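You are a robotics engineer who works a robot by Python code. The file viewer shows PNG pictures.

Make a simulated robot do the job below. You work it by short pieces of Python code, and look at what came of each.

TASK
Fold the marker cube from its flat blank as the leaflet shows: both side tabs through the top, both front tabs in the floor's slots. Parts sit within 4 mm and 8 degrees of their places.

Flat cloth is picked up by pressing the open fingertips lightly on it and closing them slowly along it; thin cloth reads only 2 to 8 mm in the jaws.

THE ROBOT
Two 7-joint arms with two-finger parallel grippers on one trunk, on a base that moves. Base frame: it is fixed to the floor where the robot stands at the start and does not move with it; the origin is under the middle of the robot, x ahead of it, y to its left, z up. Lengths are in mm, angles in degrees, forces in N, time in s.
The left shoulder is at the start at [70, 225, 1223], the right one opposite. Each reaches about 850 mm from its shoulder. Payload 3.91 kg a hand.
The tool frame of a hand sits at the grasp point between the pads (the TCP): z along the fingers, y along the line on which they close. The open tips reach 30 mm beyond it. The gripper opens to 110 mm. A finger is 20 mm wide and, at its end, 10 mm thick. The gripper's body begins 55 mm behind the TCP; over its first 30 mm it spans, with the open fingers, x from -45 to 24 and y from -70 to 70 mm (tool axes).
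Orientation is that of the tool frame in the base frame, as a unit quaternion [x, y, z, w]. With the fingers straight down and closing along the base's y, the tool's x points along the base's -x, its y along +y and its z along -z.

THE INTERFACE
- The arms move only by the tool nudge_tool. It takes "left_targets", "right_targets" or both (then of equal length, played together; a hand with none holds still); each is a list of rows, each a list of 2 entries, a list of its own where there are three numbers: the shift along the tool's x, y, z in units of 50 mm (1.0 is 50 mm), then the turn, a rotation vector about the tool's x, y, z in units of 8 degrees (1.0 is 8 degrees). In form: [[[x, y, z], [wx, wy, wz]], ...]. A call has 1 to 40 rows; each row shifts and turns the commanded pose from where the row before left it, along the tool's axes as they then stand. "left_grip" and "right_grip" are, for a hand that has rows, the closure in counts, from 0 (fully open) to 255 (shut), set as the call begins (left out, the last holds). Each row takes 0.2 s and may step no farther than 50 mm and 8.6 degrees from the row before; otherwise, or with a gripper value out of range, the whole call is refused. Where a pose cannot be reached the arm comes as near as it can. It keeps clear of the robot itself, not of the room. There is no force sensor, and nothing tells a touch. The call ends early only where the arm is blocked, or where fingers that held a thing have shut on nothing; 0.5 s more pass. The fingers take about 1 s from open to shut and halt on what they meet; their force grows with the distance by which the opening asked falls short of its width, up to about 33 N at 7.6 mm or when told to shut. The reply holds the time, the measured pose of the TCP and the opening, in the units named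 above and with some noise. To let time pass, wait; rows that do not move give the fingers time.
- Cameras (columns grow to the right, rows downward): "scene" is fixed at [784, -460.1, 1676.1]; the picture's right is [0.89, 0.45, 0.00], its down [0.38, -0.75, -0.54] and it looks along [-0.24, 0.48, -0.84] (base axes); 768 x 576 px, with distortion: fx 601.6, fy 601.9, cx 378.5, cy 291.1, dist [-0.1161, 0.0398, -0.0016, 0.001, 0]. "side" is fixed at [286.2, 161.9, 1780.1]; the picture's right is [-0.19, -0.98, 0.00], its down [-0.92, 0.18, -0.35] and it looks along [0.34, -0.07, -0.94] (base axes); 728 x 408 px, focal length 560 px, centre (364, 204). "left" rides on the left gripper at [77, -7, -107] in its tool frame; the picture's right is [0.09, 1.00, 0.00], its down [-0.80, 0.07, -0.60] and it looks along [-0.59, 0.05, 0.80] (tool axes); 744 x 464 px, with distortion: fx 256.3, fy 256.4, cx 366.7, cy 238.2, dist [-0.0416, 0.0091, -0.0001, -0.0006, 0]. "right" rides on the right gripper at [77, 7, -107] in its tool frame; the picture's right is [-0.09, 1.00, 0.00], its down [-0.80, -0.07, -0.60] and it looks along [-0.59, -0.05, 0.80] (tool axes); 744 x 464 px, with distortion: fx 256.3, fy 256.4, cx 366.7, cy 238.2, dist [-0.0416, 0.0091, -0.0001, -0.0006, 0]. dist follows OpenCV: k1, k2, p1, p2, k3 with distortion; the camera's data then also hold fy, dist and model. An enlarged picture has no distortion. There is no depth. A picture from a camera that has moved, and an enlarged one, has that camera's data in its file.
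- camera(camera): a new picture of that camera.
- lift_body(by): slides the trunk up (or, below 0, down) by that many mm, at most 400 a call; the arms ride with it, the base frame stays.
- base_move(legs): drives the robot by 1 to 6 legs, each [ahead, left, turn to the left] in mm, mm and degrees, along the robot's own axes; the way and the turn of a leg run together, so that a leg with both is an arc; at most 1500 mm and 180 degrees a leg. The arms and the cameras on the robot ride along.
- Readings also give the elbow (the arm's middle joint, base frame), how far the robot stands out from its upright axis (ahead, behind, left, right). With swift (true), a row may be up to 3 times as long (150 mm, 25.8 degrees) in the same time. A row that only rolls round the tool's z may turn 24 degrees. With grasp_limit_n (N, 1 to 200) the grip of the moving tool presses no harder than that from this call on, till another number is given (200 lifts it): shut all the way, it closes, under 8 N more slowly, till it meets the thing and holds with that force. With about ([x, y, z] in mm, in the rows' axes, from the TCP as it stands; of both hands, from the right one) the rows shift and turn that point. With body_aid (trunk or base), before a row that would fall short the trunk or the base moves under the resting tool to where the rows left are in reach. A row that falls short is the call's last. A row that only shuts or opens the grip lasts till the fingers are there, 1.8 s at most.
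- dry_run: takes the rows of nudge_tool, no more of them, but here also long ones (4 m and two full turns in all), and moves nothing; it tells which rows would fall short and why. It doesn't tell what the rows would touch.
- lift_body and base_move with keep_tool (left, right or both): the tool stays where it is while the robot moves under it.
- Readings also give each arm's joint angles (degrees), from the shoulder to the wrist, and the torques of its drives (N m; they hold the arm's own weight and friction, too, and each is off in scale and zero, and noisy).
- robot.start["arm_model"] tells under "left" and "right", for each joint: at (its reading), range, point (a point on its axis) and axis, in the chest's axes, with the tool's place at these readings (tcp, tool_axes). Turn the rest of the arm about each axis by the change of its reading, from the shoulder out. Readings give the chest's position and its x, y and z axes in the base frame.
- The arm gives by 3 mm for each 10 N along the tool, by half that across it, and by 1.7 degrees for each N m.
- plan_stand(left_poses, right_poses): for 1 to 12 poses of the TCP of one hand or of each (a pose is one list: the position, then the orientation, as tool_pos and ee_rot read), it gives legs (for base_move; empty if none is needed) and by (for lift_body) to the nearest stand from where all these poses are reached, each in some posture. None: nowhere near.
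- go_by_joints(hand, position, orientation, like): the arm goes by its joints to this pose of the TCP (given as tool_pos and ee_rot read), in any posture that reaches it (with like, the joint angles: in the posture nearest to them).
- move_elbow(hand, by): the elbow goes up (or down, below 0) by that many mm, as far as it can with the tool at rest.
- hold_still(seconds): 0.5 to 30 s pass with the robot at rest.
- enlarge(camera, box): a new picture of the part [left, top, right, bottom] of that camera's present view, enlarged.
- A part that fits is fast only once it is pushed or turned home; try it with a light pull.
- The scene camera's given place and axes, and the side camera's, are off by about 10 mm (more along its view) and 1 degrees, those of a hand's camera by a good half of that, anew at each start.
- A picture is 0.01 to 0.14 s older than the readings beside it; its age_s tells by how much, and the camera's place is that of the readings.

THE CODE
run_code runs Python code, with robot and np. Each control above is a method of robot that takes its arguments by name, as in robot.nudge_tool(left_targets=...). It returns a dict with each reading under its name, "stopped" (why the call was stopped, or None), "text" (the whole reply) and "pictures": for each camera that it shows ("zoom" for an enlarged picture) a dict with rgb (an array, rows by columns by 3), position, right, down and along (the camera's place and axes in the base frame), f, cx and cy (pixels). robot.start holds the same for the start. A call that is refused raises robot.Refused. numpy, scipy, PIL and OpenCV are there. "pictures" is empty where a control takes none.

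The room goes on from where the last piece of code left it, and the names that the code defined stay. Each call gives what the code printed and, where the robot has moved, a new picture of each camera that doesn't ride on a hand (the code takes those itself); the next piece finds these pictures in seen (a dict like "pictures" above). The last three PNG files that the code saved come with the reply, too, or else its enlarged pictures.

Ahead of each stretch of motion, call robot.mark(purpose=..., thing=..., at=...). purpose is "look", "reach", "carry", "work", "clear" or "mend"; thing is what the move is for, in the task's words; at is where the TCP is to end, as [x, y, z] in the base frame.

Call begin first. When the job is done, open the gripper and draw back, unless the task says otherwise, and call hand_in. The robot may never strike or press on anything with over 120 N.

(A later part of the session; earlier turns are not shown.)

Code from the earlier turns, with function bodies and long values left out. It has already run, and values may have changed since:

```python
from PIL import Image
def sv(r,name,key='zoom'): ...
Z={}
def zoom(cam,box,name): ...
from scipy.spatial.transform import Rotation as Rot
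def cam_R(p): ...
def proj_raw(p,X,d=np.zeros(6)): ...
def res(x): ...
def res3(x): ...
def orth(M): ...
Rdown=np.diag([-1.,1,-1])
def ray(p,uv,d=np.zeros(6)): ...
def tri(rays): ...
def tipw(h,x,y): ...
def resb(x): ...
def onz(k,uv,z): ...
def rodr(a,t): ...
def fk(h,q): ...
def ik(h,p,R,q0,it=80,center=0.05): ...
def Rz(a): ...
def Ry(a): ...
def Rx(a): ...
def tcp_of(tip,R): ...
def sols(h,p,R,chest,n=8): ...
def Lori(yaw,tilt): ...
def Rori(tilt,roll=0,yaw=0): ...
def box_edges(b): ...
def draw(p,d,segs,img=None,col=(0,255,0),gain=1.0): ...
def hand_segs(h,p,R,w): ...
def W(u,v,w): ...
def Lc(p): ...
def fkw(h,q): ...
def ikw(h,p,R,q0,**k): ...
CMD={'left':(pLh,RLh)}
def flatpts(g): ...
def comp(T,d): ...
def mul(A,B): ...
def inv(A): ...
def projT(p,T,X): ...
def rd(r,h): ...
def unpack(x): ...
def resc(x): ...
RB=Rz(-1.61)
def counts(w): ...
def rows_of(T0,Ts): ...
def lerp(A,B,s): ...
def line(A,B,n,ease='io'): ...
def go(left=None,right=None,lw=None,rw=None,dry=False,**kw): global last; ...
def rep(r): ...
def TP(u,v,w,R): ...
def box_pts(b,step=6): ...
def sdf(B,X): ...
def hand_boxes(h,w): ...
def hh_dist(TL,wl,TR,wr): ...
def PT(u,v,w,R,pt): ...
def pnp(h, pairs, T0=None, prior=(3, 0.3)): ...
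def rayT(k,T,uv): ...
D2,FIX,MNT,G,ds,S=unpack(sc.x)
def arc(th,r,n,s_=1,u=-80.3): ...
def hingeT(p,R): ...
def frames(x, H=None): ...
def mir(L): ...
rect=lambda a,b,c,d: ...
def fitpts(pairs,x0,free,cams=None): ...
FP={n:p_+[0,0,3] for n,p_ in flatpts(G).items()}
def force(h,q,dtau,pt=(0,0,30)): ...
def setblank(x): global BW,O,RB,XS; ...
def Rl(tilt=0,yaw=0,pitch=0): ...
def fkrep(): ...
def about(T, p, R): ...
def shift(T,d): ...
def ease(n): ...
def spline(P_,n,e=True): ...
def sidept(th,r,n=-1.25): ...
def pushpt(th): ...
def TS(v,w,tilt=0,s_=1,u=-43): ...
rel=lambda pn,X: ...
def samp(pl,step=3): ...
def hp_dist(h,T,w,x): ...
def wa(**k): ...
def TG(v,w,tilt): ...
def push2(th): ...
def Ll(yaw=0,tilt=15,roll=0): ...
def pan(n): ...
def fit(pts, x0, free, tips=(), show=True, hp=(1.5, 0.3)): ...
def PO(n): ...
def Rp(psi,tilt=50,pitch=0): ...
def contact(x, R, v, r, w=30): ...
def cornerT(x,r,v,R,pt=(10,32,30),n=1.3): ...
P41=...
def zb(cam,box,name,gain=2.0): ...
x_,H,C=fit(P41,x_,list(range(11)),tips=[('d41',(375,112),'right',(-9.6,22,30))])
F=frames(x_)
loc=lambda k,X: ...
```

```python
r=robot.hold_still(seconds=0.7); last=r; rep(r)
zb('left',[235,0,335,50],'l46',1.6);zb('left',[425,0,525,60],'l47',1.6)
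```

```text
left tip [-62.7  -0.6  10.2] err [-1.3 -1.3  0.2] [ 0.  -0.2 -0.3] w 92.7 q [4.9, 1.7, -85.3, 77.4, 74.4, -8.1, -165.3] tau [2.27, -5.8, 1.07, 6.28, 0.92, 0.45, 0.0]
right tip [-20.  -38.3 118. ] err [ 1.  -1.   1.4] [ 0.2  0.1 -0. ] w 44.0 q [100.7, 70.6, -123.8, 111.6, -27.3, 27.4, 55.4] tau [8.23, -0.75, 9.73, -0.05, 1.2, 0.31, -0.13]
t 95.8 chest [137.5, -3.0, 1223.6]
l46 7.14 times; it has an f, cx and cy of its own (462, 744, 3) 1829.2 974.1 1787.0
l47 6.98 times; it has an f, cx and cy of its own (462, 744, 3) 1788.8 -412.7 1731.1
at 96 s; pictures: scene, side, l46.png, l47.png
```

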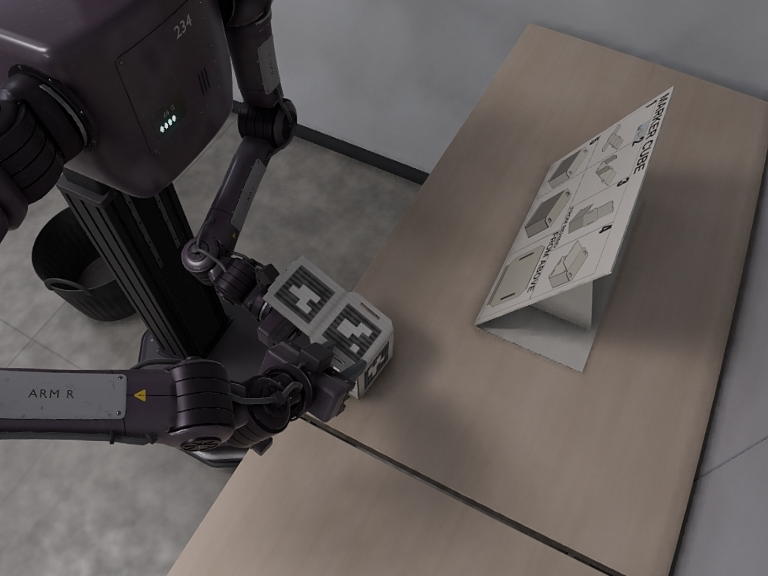

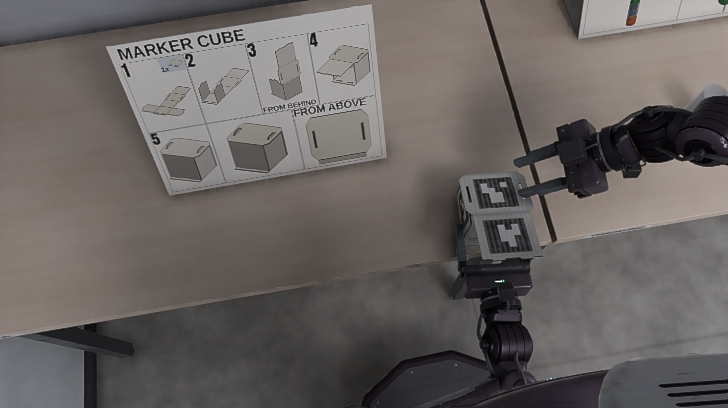

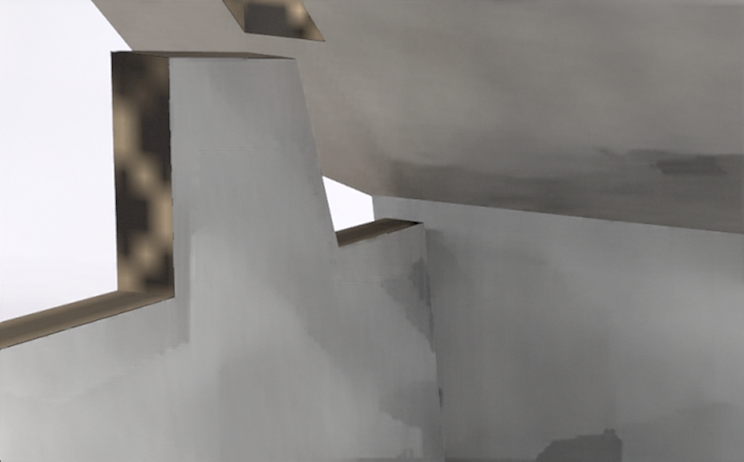

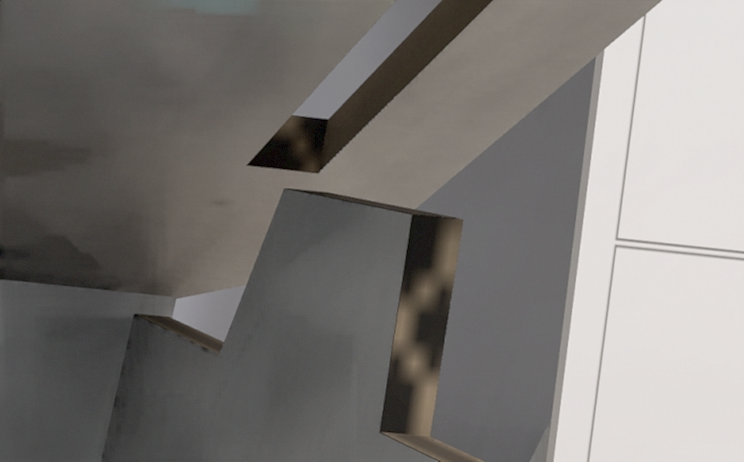

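```python
zb('left',[130,170,290,310],'lf3',1.3);zb('left',[420,185,580,325],'lf4',1.3)
im=np.vstack([np.hstack([Z[a]['rgb'][110:462,0:560],Z[b]['rgb'][110:462,130:690]]) for a,b in(('lf1','lf2'),('lf3','lf4'))])
Image.fromarray((255*(im/255.)**.7).astype(np.uint8)).save('a.png')
```

```text
lf3 3.20 times; it has an f, cx and cy of its own (462, 744, 3) 819.6 885.2 224.8
lf4 3.20 times; it has an f, cx and cy of its own (462, 744, 3) 821.0 -66.2 175.1
at 96 s; pictures: lf3.png, lf4.png, a.png
```

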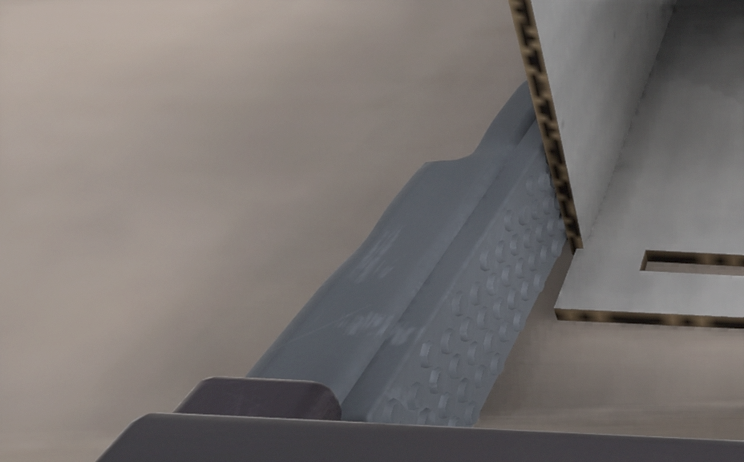

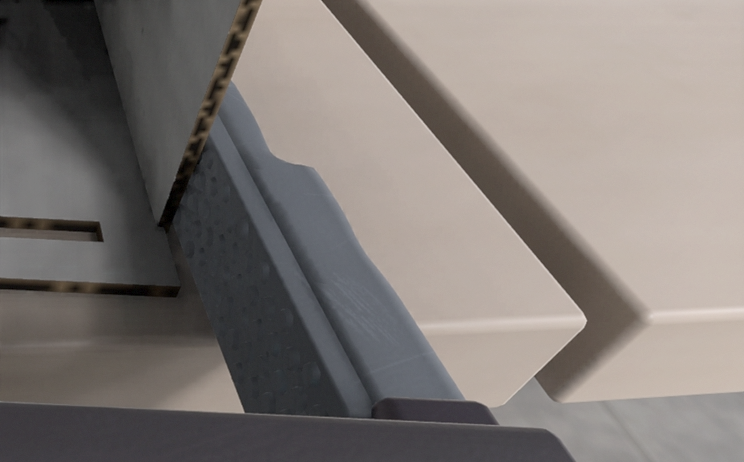

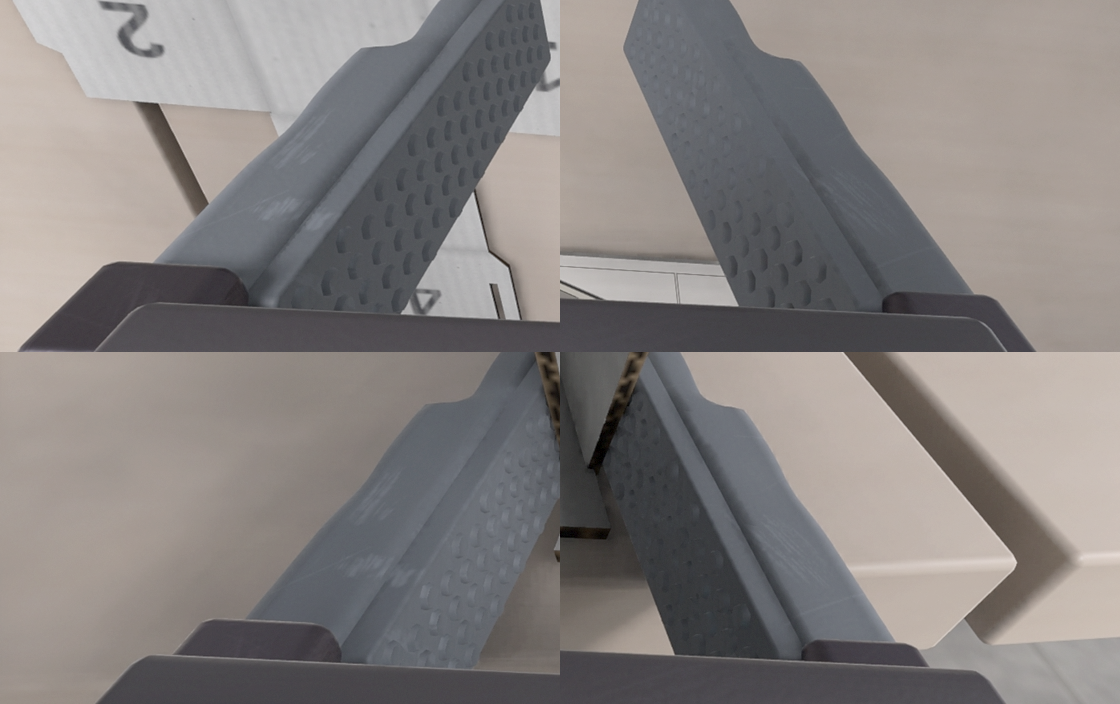

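```python
def yy(k,uv,x=10):
    c,w=rayT(k,MNT['left'],uv); return (c+w*(x-c[0])/w[0])
for n,a,b in(('110',('lf1',(361,158)),('lf2',(372,171))),('now',('lf3',(427,162)),('lf4',(314,167))),('19.84',('l6',(216,278)),('l6',(468,294))),('35.8',('l23',(253,297)),('l23',(427,309))),('109.1',('l40',(152,291)),('l40',(523,315))),('110b',('l24',(146,291)),('l24',(528,316))),('11N',('l29',(172,292)),('l29',(505,314)))):
    print(n,(yy(*b)-yy(*a)).round(2))
print(yy('lf2',(563,407),14)-yy('lf1',(107,374),14),yy('lf4',(483,403),14)-yy('lf3',(206,378),14))
```

```text
110 [  0.   137.38   0.41]
now [  0.   119.77   0.34]
19.84 [ 0.   48.48  0.3 ]
35.8 [ 0.   62.82 -0.24]
109.1 [  0.   133.83   0.51]
110b [  0.   137.46   0.32]
11N [  0.   120.17   0.17]
[  0.         134.53384334  -1.23307754] [  0.         117.59399933  -1.37562771]
at 96 s; pictures: none, as the robot has not moved
```

```python
r=go(left=[CMD['left']],lw=96.6)
r=go(left=[CMD['left']]*4,lw=91.9)
zb('left',[235,0,335,50],'l46',1.6);zb('left',[425,0,525,60],'l47',1.6)
```

```text
left tip [-62.    0.8  10.8] err [-0.4 -0.   0.8] [-0.2 -0.1 -0.3] w 96.9 q [4.9, 1.9, -85.3, 77.4, 74.4, -8.0, -165.1] tau [1.96, -6.69, 0.52, 6.38, 0.37, 0.41, -0.15]
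right tip [-20.  -38.1 118. ] err [ 1.  -0.8  1.4] [ 0.2  0.1 -0. ] w 44.0 q [100.7, 70.7, -123.8, 111.6, -27.3, 27.4, 55.4] tau [8.28, -0.63, 10.12, -0.14, 1.36, 0.37, -0.2]
t 96.6 chest [137.5, -2.6, 1223.6]
left tip [-62.    0.9  10.8] err [-0.4 -0.   0.9] [-0.1  0.  -0.2] w 92.3 q [4.9, 1.8, -85.2, 77.4, 74.3, -8.1, -165.1] tau [2.94, -6.93, 1.08, 6.05, 0.44, 0.61, -0.13]
right tip [-20.1 -38.  118.2] err [ 0.9 -0.7  1.6] [ 0.2  0.1 -0. ] w 44.0 q [100.7, 70.6, -123.8, 111.6, -27.3, 27.4, 55.4] tau [8.16, -0.99, 9.78, -0.06, 1.2, 0.42, -0.2]
t 98.4 chest [137.3, -2.5, 1223.6]
l46 7.14 times; it has an f, cx and cy of its own (462, 744, 3) 1829.2 974.1 1787.0
l47 6.98 times; it has an f, cx and cy of its own (462, 744, 3) 1788.8 -412.7 1731.1
at 98 s; pictures: scene, side, l46.png, l47.png
```

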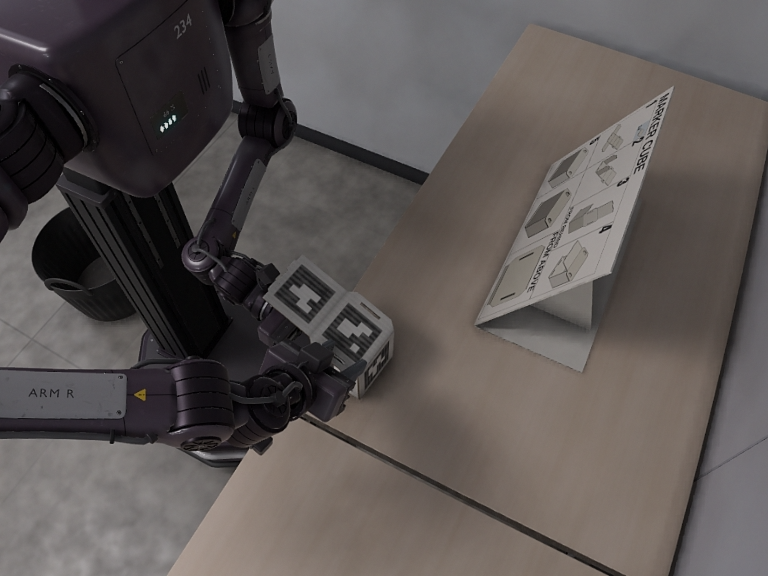

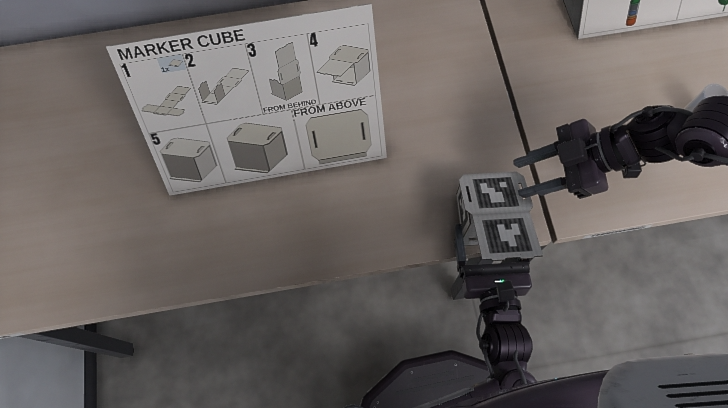

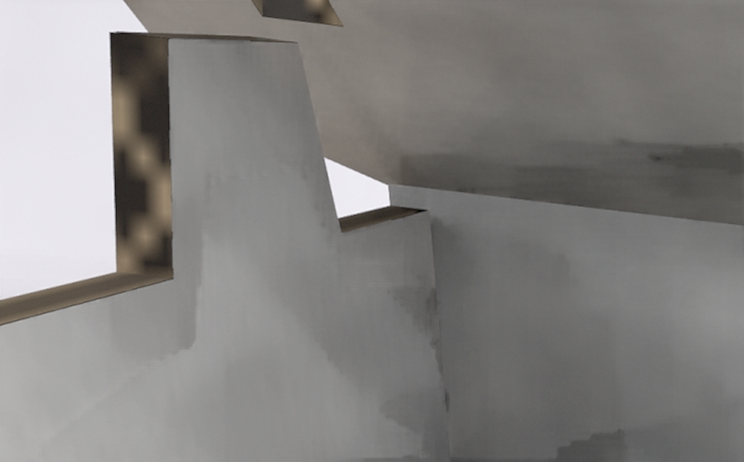

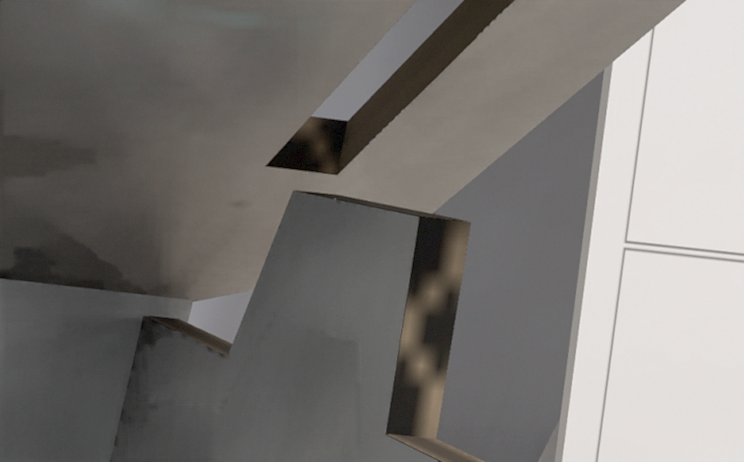

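```python
OFR=np.array([0,-2.0,0.3]); F4=frames(XS)[4]
loc4=lambda X:(X-F4[0])@F4[1]
Tn=shift(CMD['right'],OFR); pf=Tn[0]+Tn[1]@[10,25,30]; print(loc4(pf))
def Rh(psi,tilt,roll): return RB@Rz(psi)@Rx(roll)@Ry(-tilt)@Rdown
for psi,tilt,roll,w_ in((135,40,22,20),(135,35,22,20),(140,30,20,20),(130,40,24,20),(145,25,18,22)):
    R=Rh(psi,tilt,roll); T=(pf-R@[10,w_/2+3,30],R)
    print(psi,tilt,roll,[loc4(T[0]+R@[a,b,30]).round(1) for a,b in((10,-w_/2),(10,-w_/2-7),(-10,-w_/2-7))],'z',(RB.T@R[:,2]).round(2),ikw('right',*T,last['right_joint angles'])[0].round(),go(right=line(CMD['right'],T,12),dry=True))
```

```text
[143.37543264 -45.24821111   0.24715919]
135 40 22 [array([126.3, -30.2,   3.5]), array([121.1, -25.6,   4.5]), array([132. , -11.3,  -4.3])] z [-0.66  0.25 -0.71] [ 103.   20. -134.   72.  -69.   68.   14.] every row is in reach
135 35 22 [array([126.3, -30.2,   3.5]), array([121.1, -25.6,   4.5]), array([132.6, -11. ,  -2.7])] z [-0.62  0.19 -0.76] [ 104.   20. -133.   74.  -71.   62.   15.] every row is in reach
140 30 20 [array([127.6, -28.7,   3.2]), array([122.9, -23.7,   4.1]), array([136.4,  -9.9,  -1.1])] z [-0.57  0.09 -0.81] [ 106.   19. -131.   77.  -72.   56.   13.] every row is in reach
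130 40 24 [array([125.1, -31.8,   3.9]), array([119.5, -27.7,   5. ]), array([128.9, -12.5,  -4.2])] z [-0.65  0.29 -0.7 ] [ 102.   23. -133.   72.  -69.   67.   19.] every row is in reach
145 25 18 [array([127.9, -25.8,   3.2]), array([123.6, -20.4,   4. ]), array([138.8,  -7.8,   0.8])] z [-0.51  0.01 -0.86] [ 108.   19. -130.   81.  -72.   50.   11.] every row is in reach
at 98 s; pictures: scene, side
```

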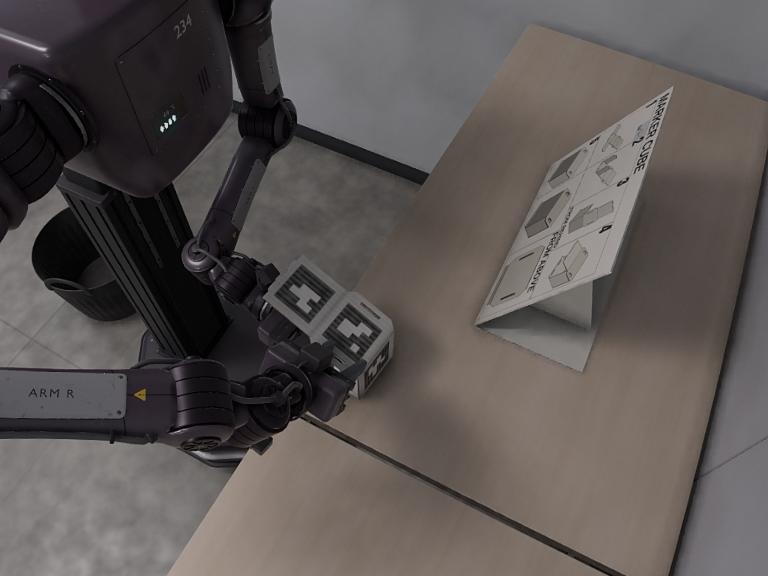

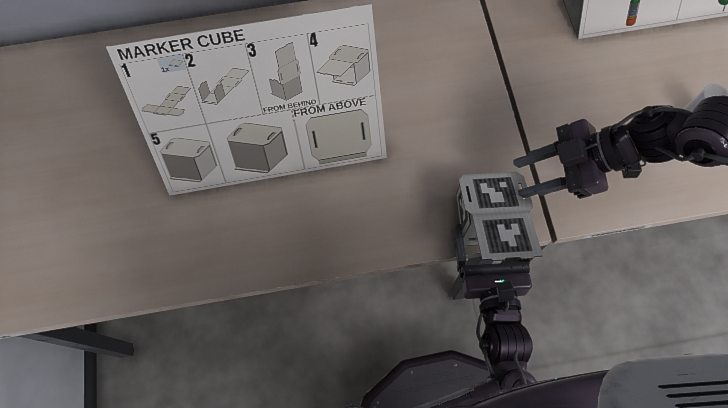

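```python
from scipy.optimize import brentq
cf=np.array([10,26.5,30.]); cr=np.array([10,-29,30.]); pf=Tn[0]+Tn[1]@cf
dR=Rot.from_matrix(Rh(90,50,0).T@Tn[1]).as_rotvec()
def Rk(k,roll): return Rh(90+60*k,50-18*k,roll)@Rot.from_rotvec(dR*(1-k)).as_matrix()
r0=brentq(lambda a:loc4(pf+Rk(1,a)@(cr-cf))[2]-0.8,0,30); pr_=pf+Rk(1,r0)@(cr-cf); print(r0,loc4(pr_))
ks=ease(13); pp=[]
for k,s_ in zip(ks,np.arange(1,14)/13):
    R=Rk(k,r0*s_**2.5); pp.append((pf-R@cf,R))
for da in (1.8,3.2,4.2,4.5):
    R=Rk(1,r0+da); pp.append((pr_-R@cr,R))
for T_ in pp[1::2]+pp[-1:]: print(loc4(T_[0]+T_[1]@cf).round(1),loc4(T_[0]+T_[1]@cr).round(1))
pp=[shift(T_,-OFR) for T_ in pp]
d=go(right=pp,dry=True);print(d,max(np.linalg.norm(r_[1])*8 for r_ in rows_of(CMD['right'],pp)))
if d.startswith('every'):
    robot.mark(purpose='mend',thing='move the fingertip off the slot to the middle of the top',at=pp[-1][0].round().tolist())
    r=go(right=pp); fkrep()
    zb('left',[235,0,335,50],'l46',1.6);zb('left',[425,0,525,60],'l47',1.6);zoom('right',[230,80,530,270],'r48')
```

```text
9.694401342732384 [115.8195541    2.10062117   0.8       ]
[144.8 -45.2   0.7] [ 92.4 -42.3 -17.3]
[144.8 -45.2   0.7] [ 93.5 -33.1 -16.5]
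[144.8 -45.2   0.7] [ 97.3 -20.8 -14.2]
[144.8 -45.2   0.7] [104.   -9.2 -10.3]
[144.8 -45.2   0.7] [111.3  -1.5  -5.6]
[144.8 -45.2   0.7] [115.6   1.9  -1.1]
[145.2 -45.   -0.9] [115.8   2.1   0.8]
[145.7 -44.5  -3.2] [115.8   2.1   0.8]
[145.8 -44.4  -3.4] [115.8   2.1   0.8]
every row is in reach 7.692101133861572
left tip [-62.1   0.9  10.8] err [-0.5 -0.   0.8] [-0.3 -0.1 -0. ] w 92.3 q [4.8, 1.6, -85.2, 77.1, 74.5, -8.0, -165.1] tau [3.03, -6.02, 0.82, 6.46, 0.37, 0.55, -0.16]
right tip [-39.6 -15.8 113.4] err [ 1.4 -0.7  1.7] [ 0.1  0.1 -0. ] w 43.6 q [108.5, 16.7, -134.0, 78.3, -66.9, 58.3, 6.3] tau [13.74, -0.27, 7.88, -2.6, -0.28, 0.42, -0.02]
t 102.0 chest [138.9, -0.5, 1223.1]
left fk [-63.5   1.8  10.5] cmd [-61.6   1.1   9.9]
right fk [-41.9 -16.7 114.5] cmd [-41.1 -15.3 111.7]
l46 7.14 times; it has an f, cx and cy of its own (462, 744, 3) 1829.2 974.1 1787.0
l47 6.98 times; it has an f, cx and cy of its own (462, 744, 3) 1788.8 -412.7 1731.1
r48 2.37 times; it has an f, cx and cy of its own (462, 744, 3) 606.3 338.3 385.2
at 102 s; pictures: scene, side, l46.png, l47.png, r48.png
```

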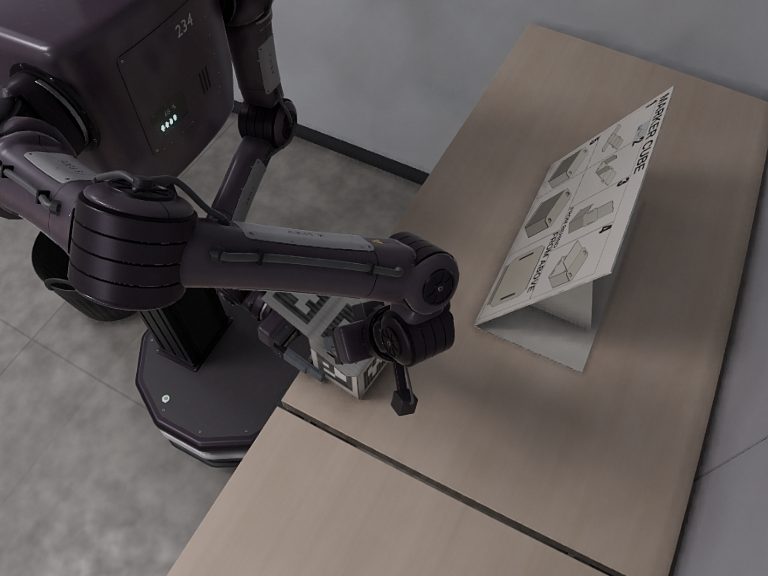

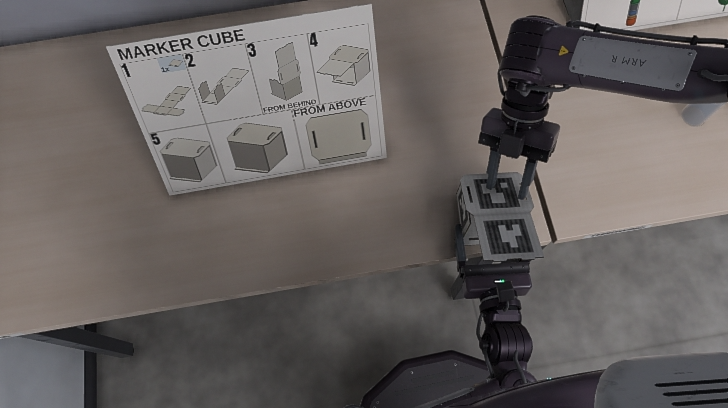

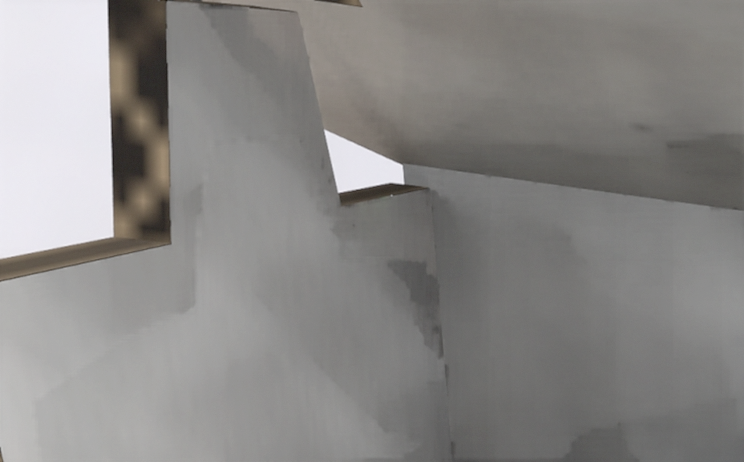

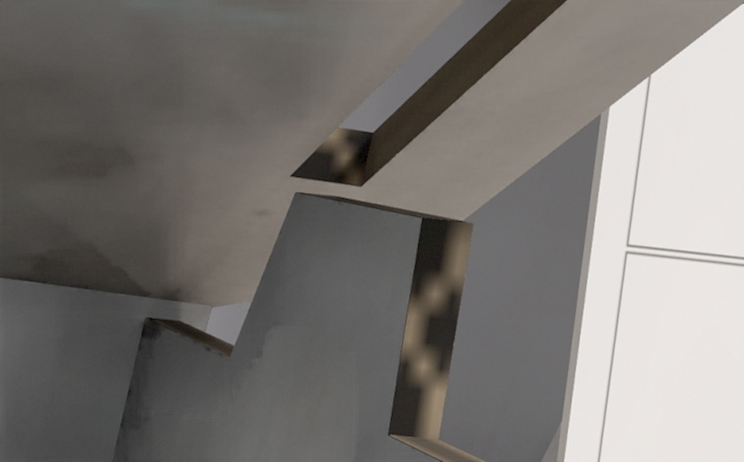

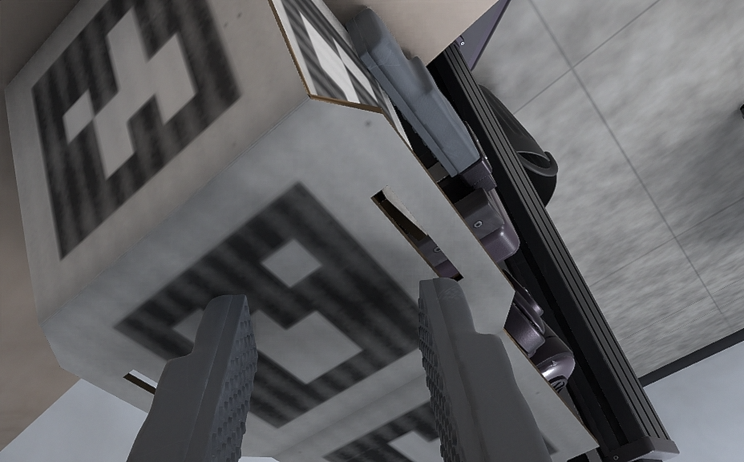

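```python
zoom('side',[430,160,600,270],'d48');zb('left',[260,200,490,320],'l48',1.3);zb('left',[200,0,560,200],'l49',1.5)
```

```text
d48 3.71 times; it has an f, cx and cy of its own (408, 728, 3) 2078.9 -196.1 163.2
l48 3.19 times; it has an f, cx and cy of its own (462, 744, 3) 818.6 344.2 160.0
l49 1.98 times; it has an f, cx and cy of its own (462, 744, 3) 507.6 343.0 495.8
at 102 s; pictures: d48.png, l48.png, l49.png
```

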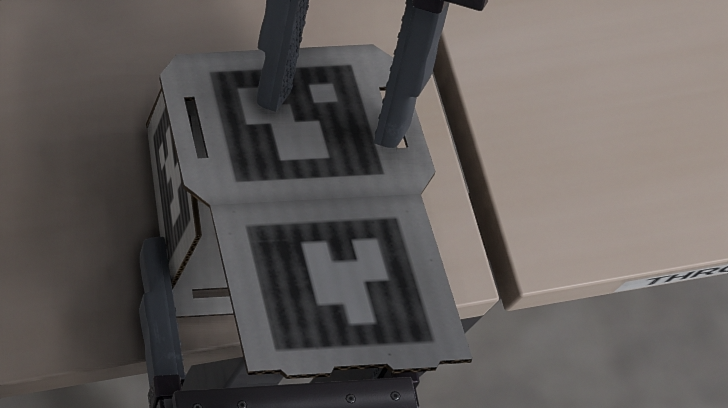

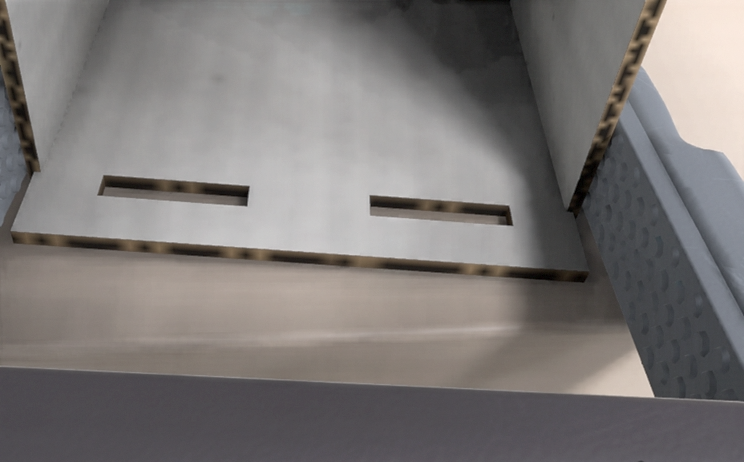

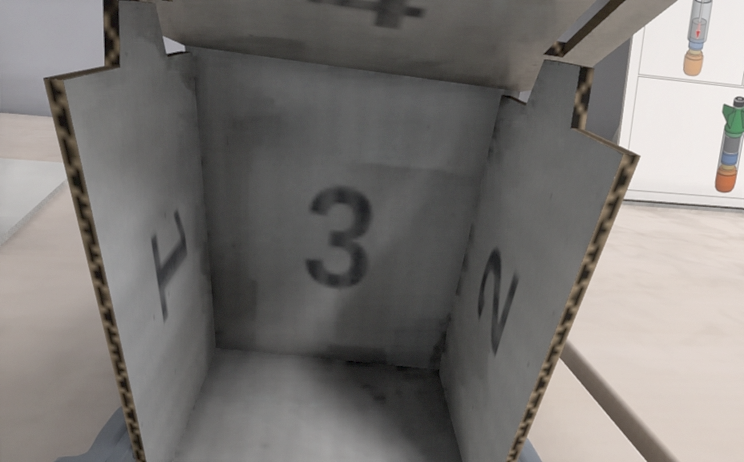

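```python
P48={'l46':{'S1ai':(363,7),'T1b':(298,12),'T1f0':(172,244),'T1b0':(340,207),'A1b':(430,189),'H341':(402,163)},
'l47':{'S2ai':(289,177),'S2ao':(363,186),'T2b':(295,192),'T2f':(421,218),'T2f-':(473,224),'T2f0':(388,435),'T2b0':(231,357),'A2b':(145,318),'H342':(211,305)},
'l48':{'F1':(11,231),'F2':(589,270),'G1of':(97,195),'G1ob':(103,175),'G1ib':(250,185),'G1if':(247,207),'G2ib':(370,195),'G2if':(370,216),'G2ob':(510,205),'G2of':(513,226)},
'l49':{'A1f':(62,79),'A1f-':(43,77),'A2f':(623,153),'A2f-':(641,156)},
'd48':{'W1a-':(159,74),'W1b-':(184,183),'W2b-':(436,169),'H451-':(211,206),'H452-':(422,194),'H341-':(175,55),'H342-':(373,44),'E2-':(472,358),'E1-':(248,371),'S1ao-':(184,98),'S1bi-':(208,158),'S2ai-':(379,88)},
'r48':{'H342-':(309,97),'W2a-':(381,114),'W2b-':(514,291),'S2ai-':(370,198),'S2ao-':(383,189),'S2bo-':(464,277),'S1ao-':(122,376),'S1ai-':(133,369),'W1a-':(61,365),'H341-':(40,322),'E2-':(598,446)}}
x_,H,C=fit(P48,XS,list(range(11)))
F=frames(x_)
print([loc(4,H['right'][0]+H['right'][1]@[10,y,30]).round(1) for y in(22,25,32,-22,-25,-32)])
print([Lc(F[0][0]+F[0][1]@PO(n)).round(1) for n in('F1','F2','B1','B2')])
print(np.degrees(Rot.from_matrix(F[0][1].T@H['left'][1]@(RB.T@Ll(0,7)).T).as_rotvec()))
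```

```text
x [-3.39  6.77  0.78  1.03  0.88 -6.31 89.48 91.6  90.14 71.52 -0.23]
sd [0.81 0.62 1.13 0.25 0.35 0.13 0.05 0.04 0.15 0.18 0.56]
res [-1.3 -0.6  0.1 -0.9 -1.7  0.5  1.2  1.  -0.4  0.1  6.3 -0.   1.9 -0.4
 -0.1  0.9  0.4 -0.1  0.4 -1.3 -1.7 -2.1  1.3  1.5 -1.7  2.6 -0.   1.
 -3.9 -0.5 -2.2 -1.3  2.2  0.6 -0.4  0.   0.1 -0.7 -0.5  0.4 -0.  -0.9
 -0.1 -0.5  0.5 -0.8 -0.1  0.   1.1 -0.2  0.9  1.   0.3  0.6  0.7  1.
 -0.3 -0.4  1.2  0.9  0.4  2.6 -1.2  2.5 -0.2 -1.  -2.4 -0.8  1.5 -0.4
  0.2 -0.3 -0.8  0.4  0.9  0.3 -0.5 -0.6  0.4  0.1 -0.6 -1.4 -0.2  3.1
  0.4 -0.1  0.2  0.2 -0.5 -0.5  4.1 -4.2 -1.3 -0.5 -0.2 -0.2 -0.2 -1.1
 -0.9  0.5  0.8  4.8  0.3  0.3]
left true tip [-63.89   0.37  10.31] true-cmd [-2.28 -0.69  0.41] [-0.34  0.76  0.01]
right true tip [-39.84 -16.82 112.87] true-cmd [ 1.22 -1.5   1.15] [ 0.29 -0.08  0.15]
[array([141.8, -39.1,  -4.5]), array([143.4, -41.6,  -4.8]), array([147.2, -47.5,  -5.4]), array([118.1,  -2.2,  -0.9]), array([116.5,   0.3,  -0.7]), array([112.7,   6.2,  -0.1])]
[array([-98.6,  45.3,   2.7]), array([-98.9, -44.2,   1.1]), array([-0.3, 46.1,  1.1]), array([ -0.5, -45.5,  -0.5])]
[-1.11829334 -0.17320376 -0.06065969]
at 102 s; pictures: none, as the robot has not moved
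```

```python
robot.mark(purpose='work',thing='line both side tabs up with the slots',at=CMD['left'][0].round().tolist())
r=go(left=[CMD['left']],lw=104,right=line(CMD['right'],shift(CMD['right'],[-0.8,1.7,0]),3))
r=go(left=[CMD['left']]*4,lw=92.3)
zb('left',[235,0,335,50],'l50',1.6);zb('left',[425,0,525,60],'l51',1.6);zb('left',[260,200,490,320],'l52',1.3)
```

```text
left tip [-62.    1.2  10.8] err [-0.3  0.2  0.8] [-0.3 -0.1 -0. ] w 103.7 q [4.8, 1.6, -85.2, 77.2, 74.5, -8.0, -165.1] tau [2.58, -8.13, 0.3, 6.71, 0.27, 0.89, -0.03]
right tip [-40.6 -16.1 114.2] err [ 0.9 -2.7  2.5] [ 0.2  0.  -0.1] w 43.6 q [108.5, 16.6, -133.7, 78.4, -66.9, 58.1, 6.6] tau [13.47, 0.17, 8.03, -2.74, -0.16, 0.44, 0.01]
t 103.4 chest [139.1, -0.7, 1223.1]
left tip [-62.9   0.4   9.5] err [-1.3 -0.5 -0.5] [-0.2 -0.1  0.1] w 93.2 q [4.7, 1.5, -85.2, 77.2, 74.7, -8.0, -165.3] tau [3.09, -6.63, 1.09, 6.26, 0.32, 0.52, -0.07]
right tip [-40.4 -15.7 114.3] err [ 1.  -2.3  2.6] [ 0.1 -0.2 -0.1] w 44.1 q [108.5, 16.8, -133.5, 78.6, -66.8, 57.9, 6.8] tau [13.0, 0.01, 7.3, -1.95, -0.59, 0.93, -0.15]
t 105.0 chest [139.1, -0.7, 1223.1]
l50 7.14 times; it has an f, cx and cy of its own (462, 744, 3) 1829.2 974.1 1787.0
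l51 6.98 times; it has an f, cx and cy of its own (462, 744, 3) 1788.8 -412.7 1731.1
l52 3.19 times; it has an f, cx and cy of its own (462, 744, 3) 818.6 344.2 160.0
at 105 s; pictures: scene, side, l50.png, l51.png, l52.png
```

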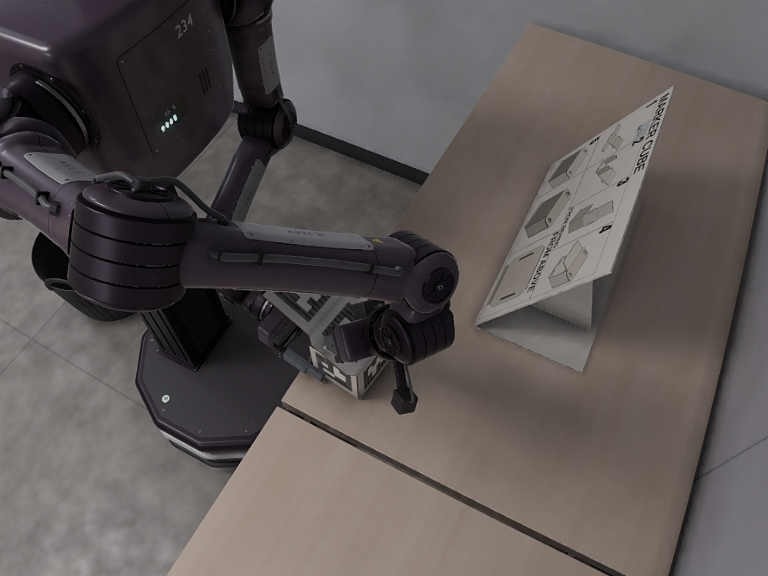

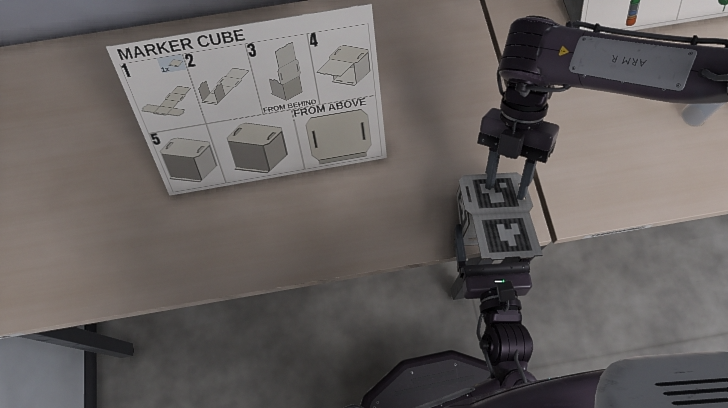

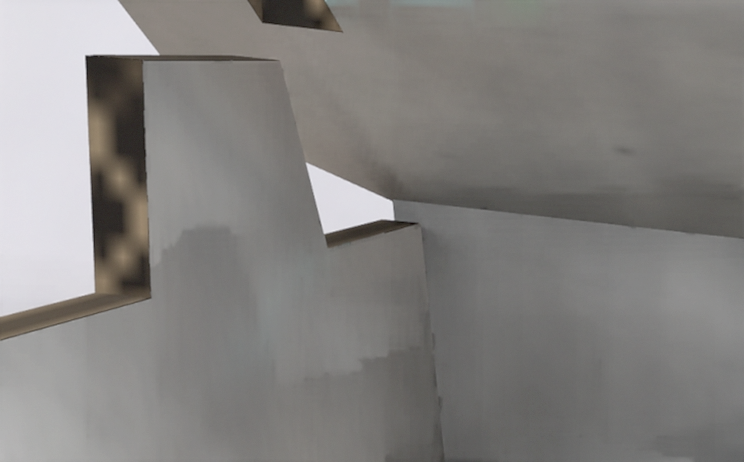

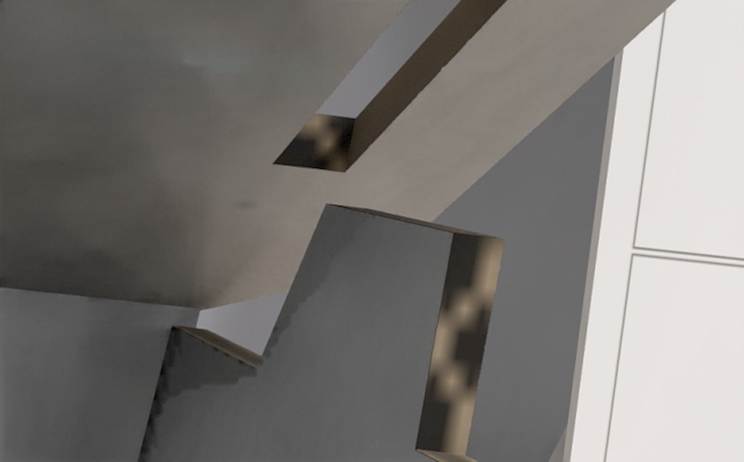

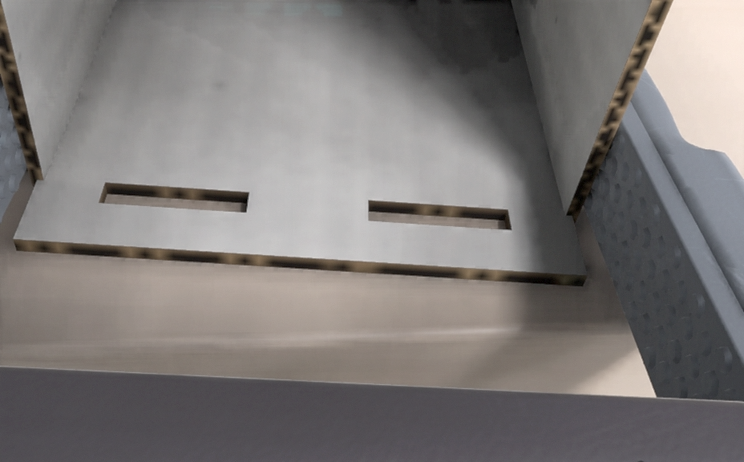

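```python
P50={'l50':{'S1ao':(263,23),'S1ai':(344,32),'T1f-':(85,55),'T1f':(143,61),'T1b':(280,61),'T1f0':(152,298),'T1b0':(328,249),'A1b':(419,224),'H341':(392,200)},
'l51':{'S2ai':(272,164),'S2ao':(345,172),'T2b':(326,204),'T2f':(453,233),'T2f-':(505,239),'T2f0':(415,449),'T2b0':(258,367),'A2b':(171,326),'H342':(200,311)},
'l52':{'F1':(13,239),'F2':(587,276),'G1of':(99,203),'G1ob':(105,182),'G1ib':(250,192),'G1if':(247,213),'G2ib':(369,200),'G2if':(368,221),'G2ob':(508,209),'G2of':(511,230)}}
x2,H2,C2=fit(P50,x_,[3,4,6,7,8,9])
F=frames(x2)
for n in('T1b','T2b'): print(n,loc(4,F[pan(n)][0]+F[pan(n)][1]@FP[n]).round(2),loc(4,F[pan(n)][0]+F[pan(n)][1]@PO(n)).round(2))
```

```text
x [-3.39  6.77  0.78  0.14 -0.09 -6.31 89.49 89.54 89.95 69.66 -0.23]
sd [0.31 0.3  0.04 0.04 0.11 0.15]
res [-0.3 -0.1 -0.6  0.1  2.6 -0.2  0.6 -0.5 -0.7 -0.6 -2.2  2.5 -0.8  1.6
  0.4  0.6  6.9 -1.2  0.4 -0.1  0.6  0.3  0.2 -0.4  0.2 -0.5 -2.2 -0.4
  1.6  3.1 -1.7  3.   0.7  0.7 -5.5 -4.1 -1.  -0.9  2.4 -1.4 -0.6 -0.2
 -0.   0.2 -0.7 -0.2 -0.5 -0.4 -0.2 -0.2  1.1 -0.4  0.7  0.2  1.6  0. ]
left true tip [-64.17   0.53  11.43] true-cmd [-2.55 -0.53  1.53] [ 0.03 -0.03  0.53]
right true tip [-41.86 -13.62 111.72] true-cmd [-0. -0.  0.] [0. 0. 0.]
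T1b [123.85  44.19   6.98] [123.84  46.94   7.  ]
T2b [123.85 -44.1    6.98] [123.84 -46.85   7.  ]
at 105 s; pictures: none, as the robot has not moved
```

```python
T=shift(CMD['right'],[-1.3,0,-4.8])
robot.mark(purpose='work',thing='top (4) onto both side tabs',at=T[0].round().tolist())
r=go(right=line(CMD['right'],T,6)); fkrep()
zb('left',[235,0,335,50],'l53',1.6);zb('left',[425,0,525,60],'l54',1.6);zoom('side',[440,160,560,230],'d53')
```

```text
left tip [-62.9   0.4   9.5] err [-1.3 -0.5 -0.5] [-0.2 -0.1  0.1] w 93.2 q [4.7, 1.5, -85.2, 77.2, 74.6, -8.0, -165.3] tau [3.04, -6.96, 1.16, 6.08, 0.33, 0.56, -0.03]
right tip [-42.5 -14.2 108.2] err [ 0.4 -0.8  1.4] [ 0.2 -0.2 -0.3] w 43.6 q [107.9, 17.0, -133.3, 78.7, -66.5, 57.2, 7.1] tau [12.25, -0.41, 6.93, -2.43, -0.4, 0.85, -0.18]
t 106.6 chest [138.9, -0.8, 1223.1]
left fk [-64.1   1.2  11.2] cmd [-61.6   1.1   9.9]
right fk [-43.5 -14.2 110.4] cmd [-43.2 -13.6 106.9]
l53 7.14 times; it has an f, cx and cy of its own (462, 744, 3) 1829.2 974.1 1787.0
l54 6.98 times; it has an f, cx and cy of its own (462, 744, 3) 1788.8 -412.7 1731.1
d53 5.83 times; it has an f, cx and cy of its own (408, 728, 3) 3266.8 -428.7 256.5
at 107 s; pictures: scene, side, l53.png, l54.png, d53.png
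```

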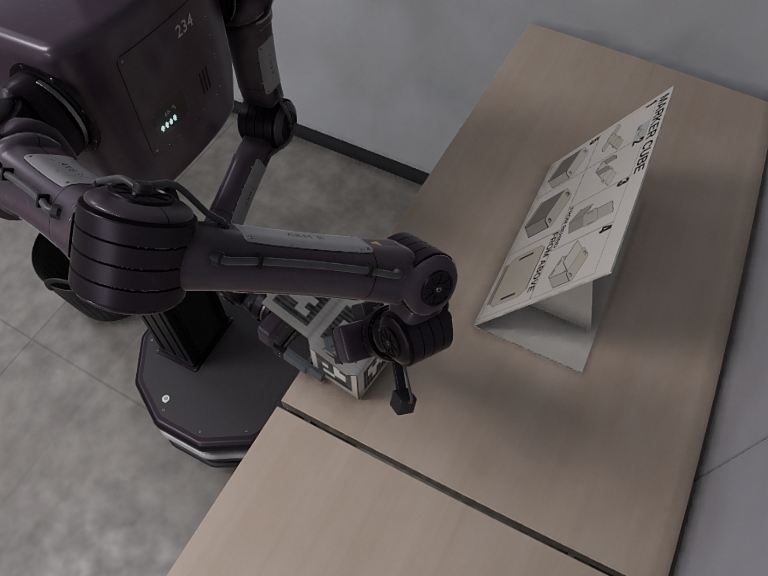

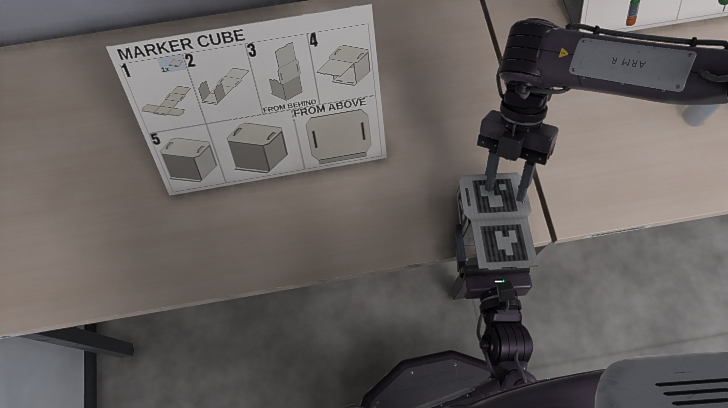

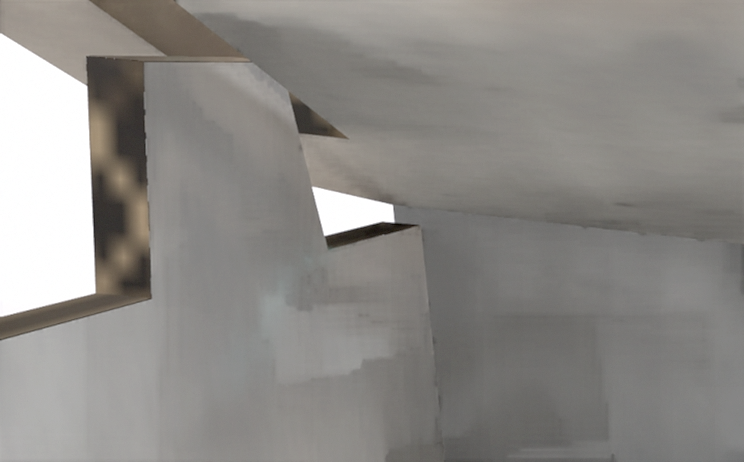

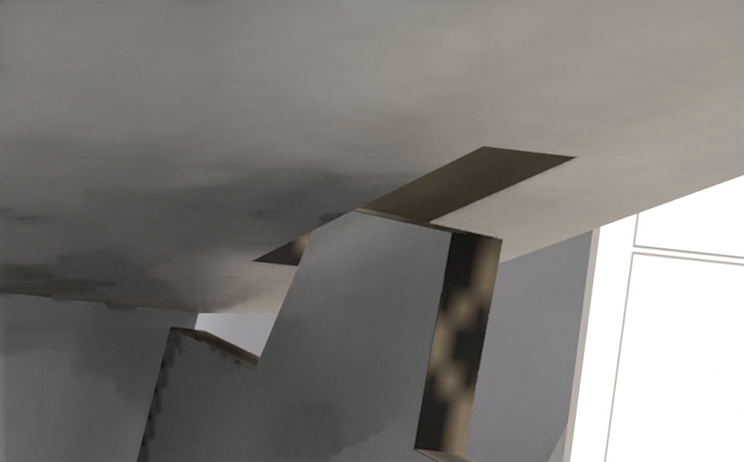

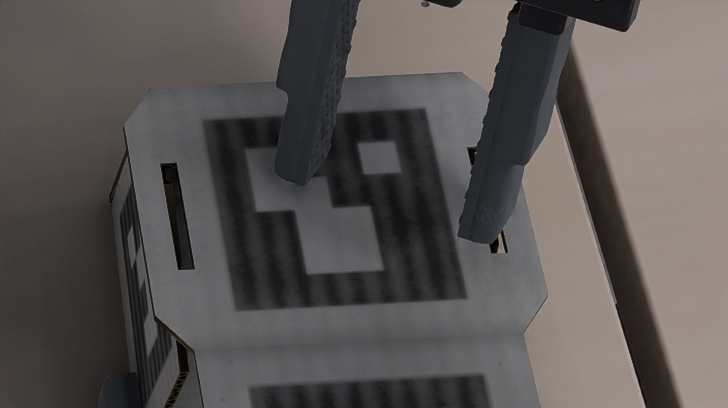

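```python
T=shift(CMD['right'],[-0.5,0,-5.4])
robot.mark(purpose='work',thing='top (4) onto both side tabs',at=T[0].round().tolist())
r=go(right=line(CMD['right'],T,6)); fkrep()
zb('left',[100,0,660,340],'l55',1.3);zoom('right',[230,80,530,270],'r55');zoom('side',[420,160,620,285],'d55')
```

```text
left tip [-62.9   0.4   9.4] err [-1.3 -0.5 -0.6] [-0.2 -0.1  0.1] w 93.1 q [4.7, 1.5, -85.1, 77.2, 74.6, -8.0, -165.3] tau [3.02, -6.26, 0.92, 6.61, 0.23, 0.51, -0.07]
right tip [-42.4 -13.7 104.1] err [ 1.1 -0.5  2.7] [ 0.3 -0.3 -0.3] w 43.9 q [107.2, 16.9, -133.4, 78.4, -66.1, 57.0, 7.0] tau [11.28, -1.03, 6.71, -1.89, 0.06, 0.13, 0.06]
t 108.1 chest [138.5, -0.7, 1223.2]
left fk [-63.6   1.8  11.3] cmd [-61.6   1.1   9.9]
right fk [-44.4 -14.1 105.2] cmd [-43.7 -13.6 101.5]
l55 1.27 times; it has an f, cx and cy of its own (462, 744, 3) 324.4 353.2 316.7
r55 2.37 times; it has an f, cx and cy of its own (462, 744, 3) 606.3 338.3 385.2
d55 3.26 times; it has an f, cx and cy of its own (408, 728, 3) 1829.4 -145.2 143.6
at 108 s; pictures: scene, side, l55.png, r55.png, d55.png
```

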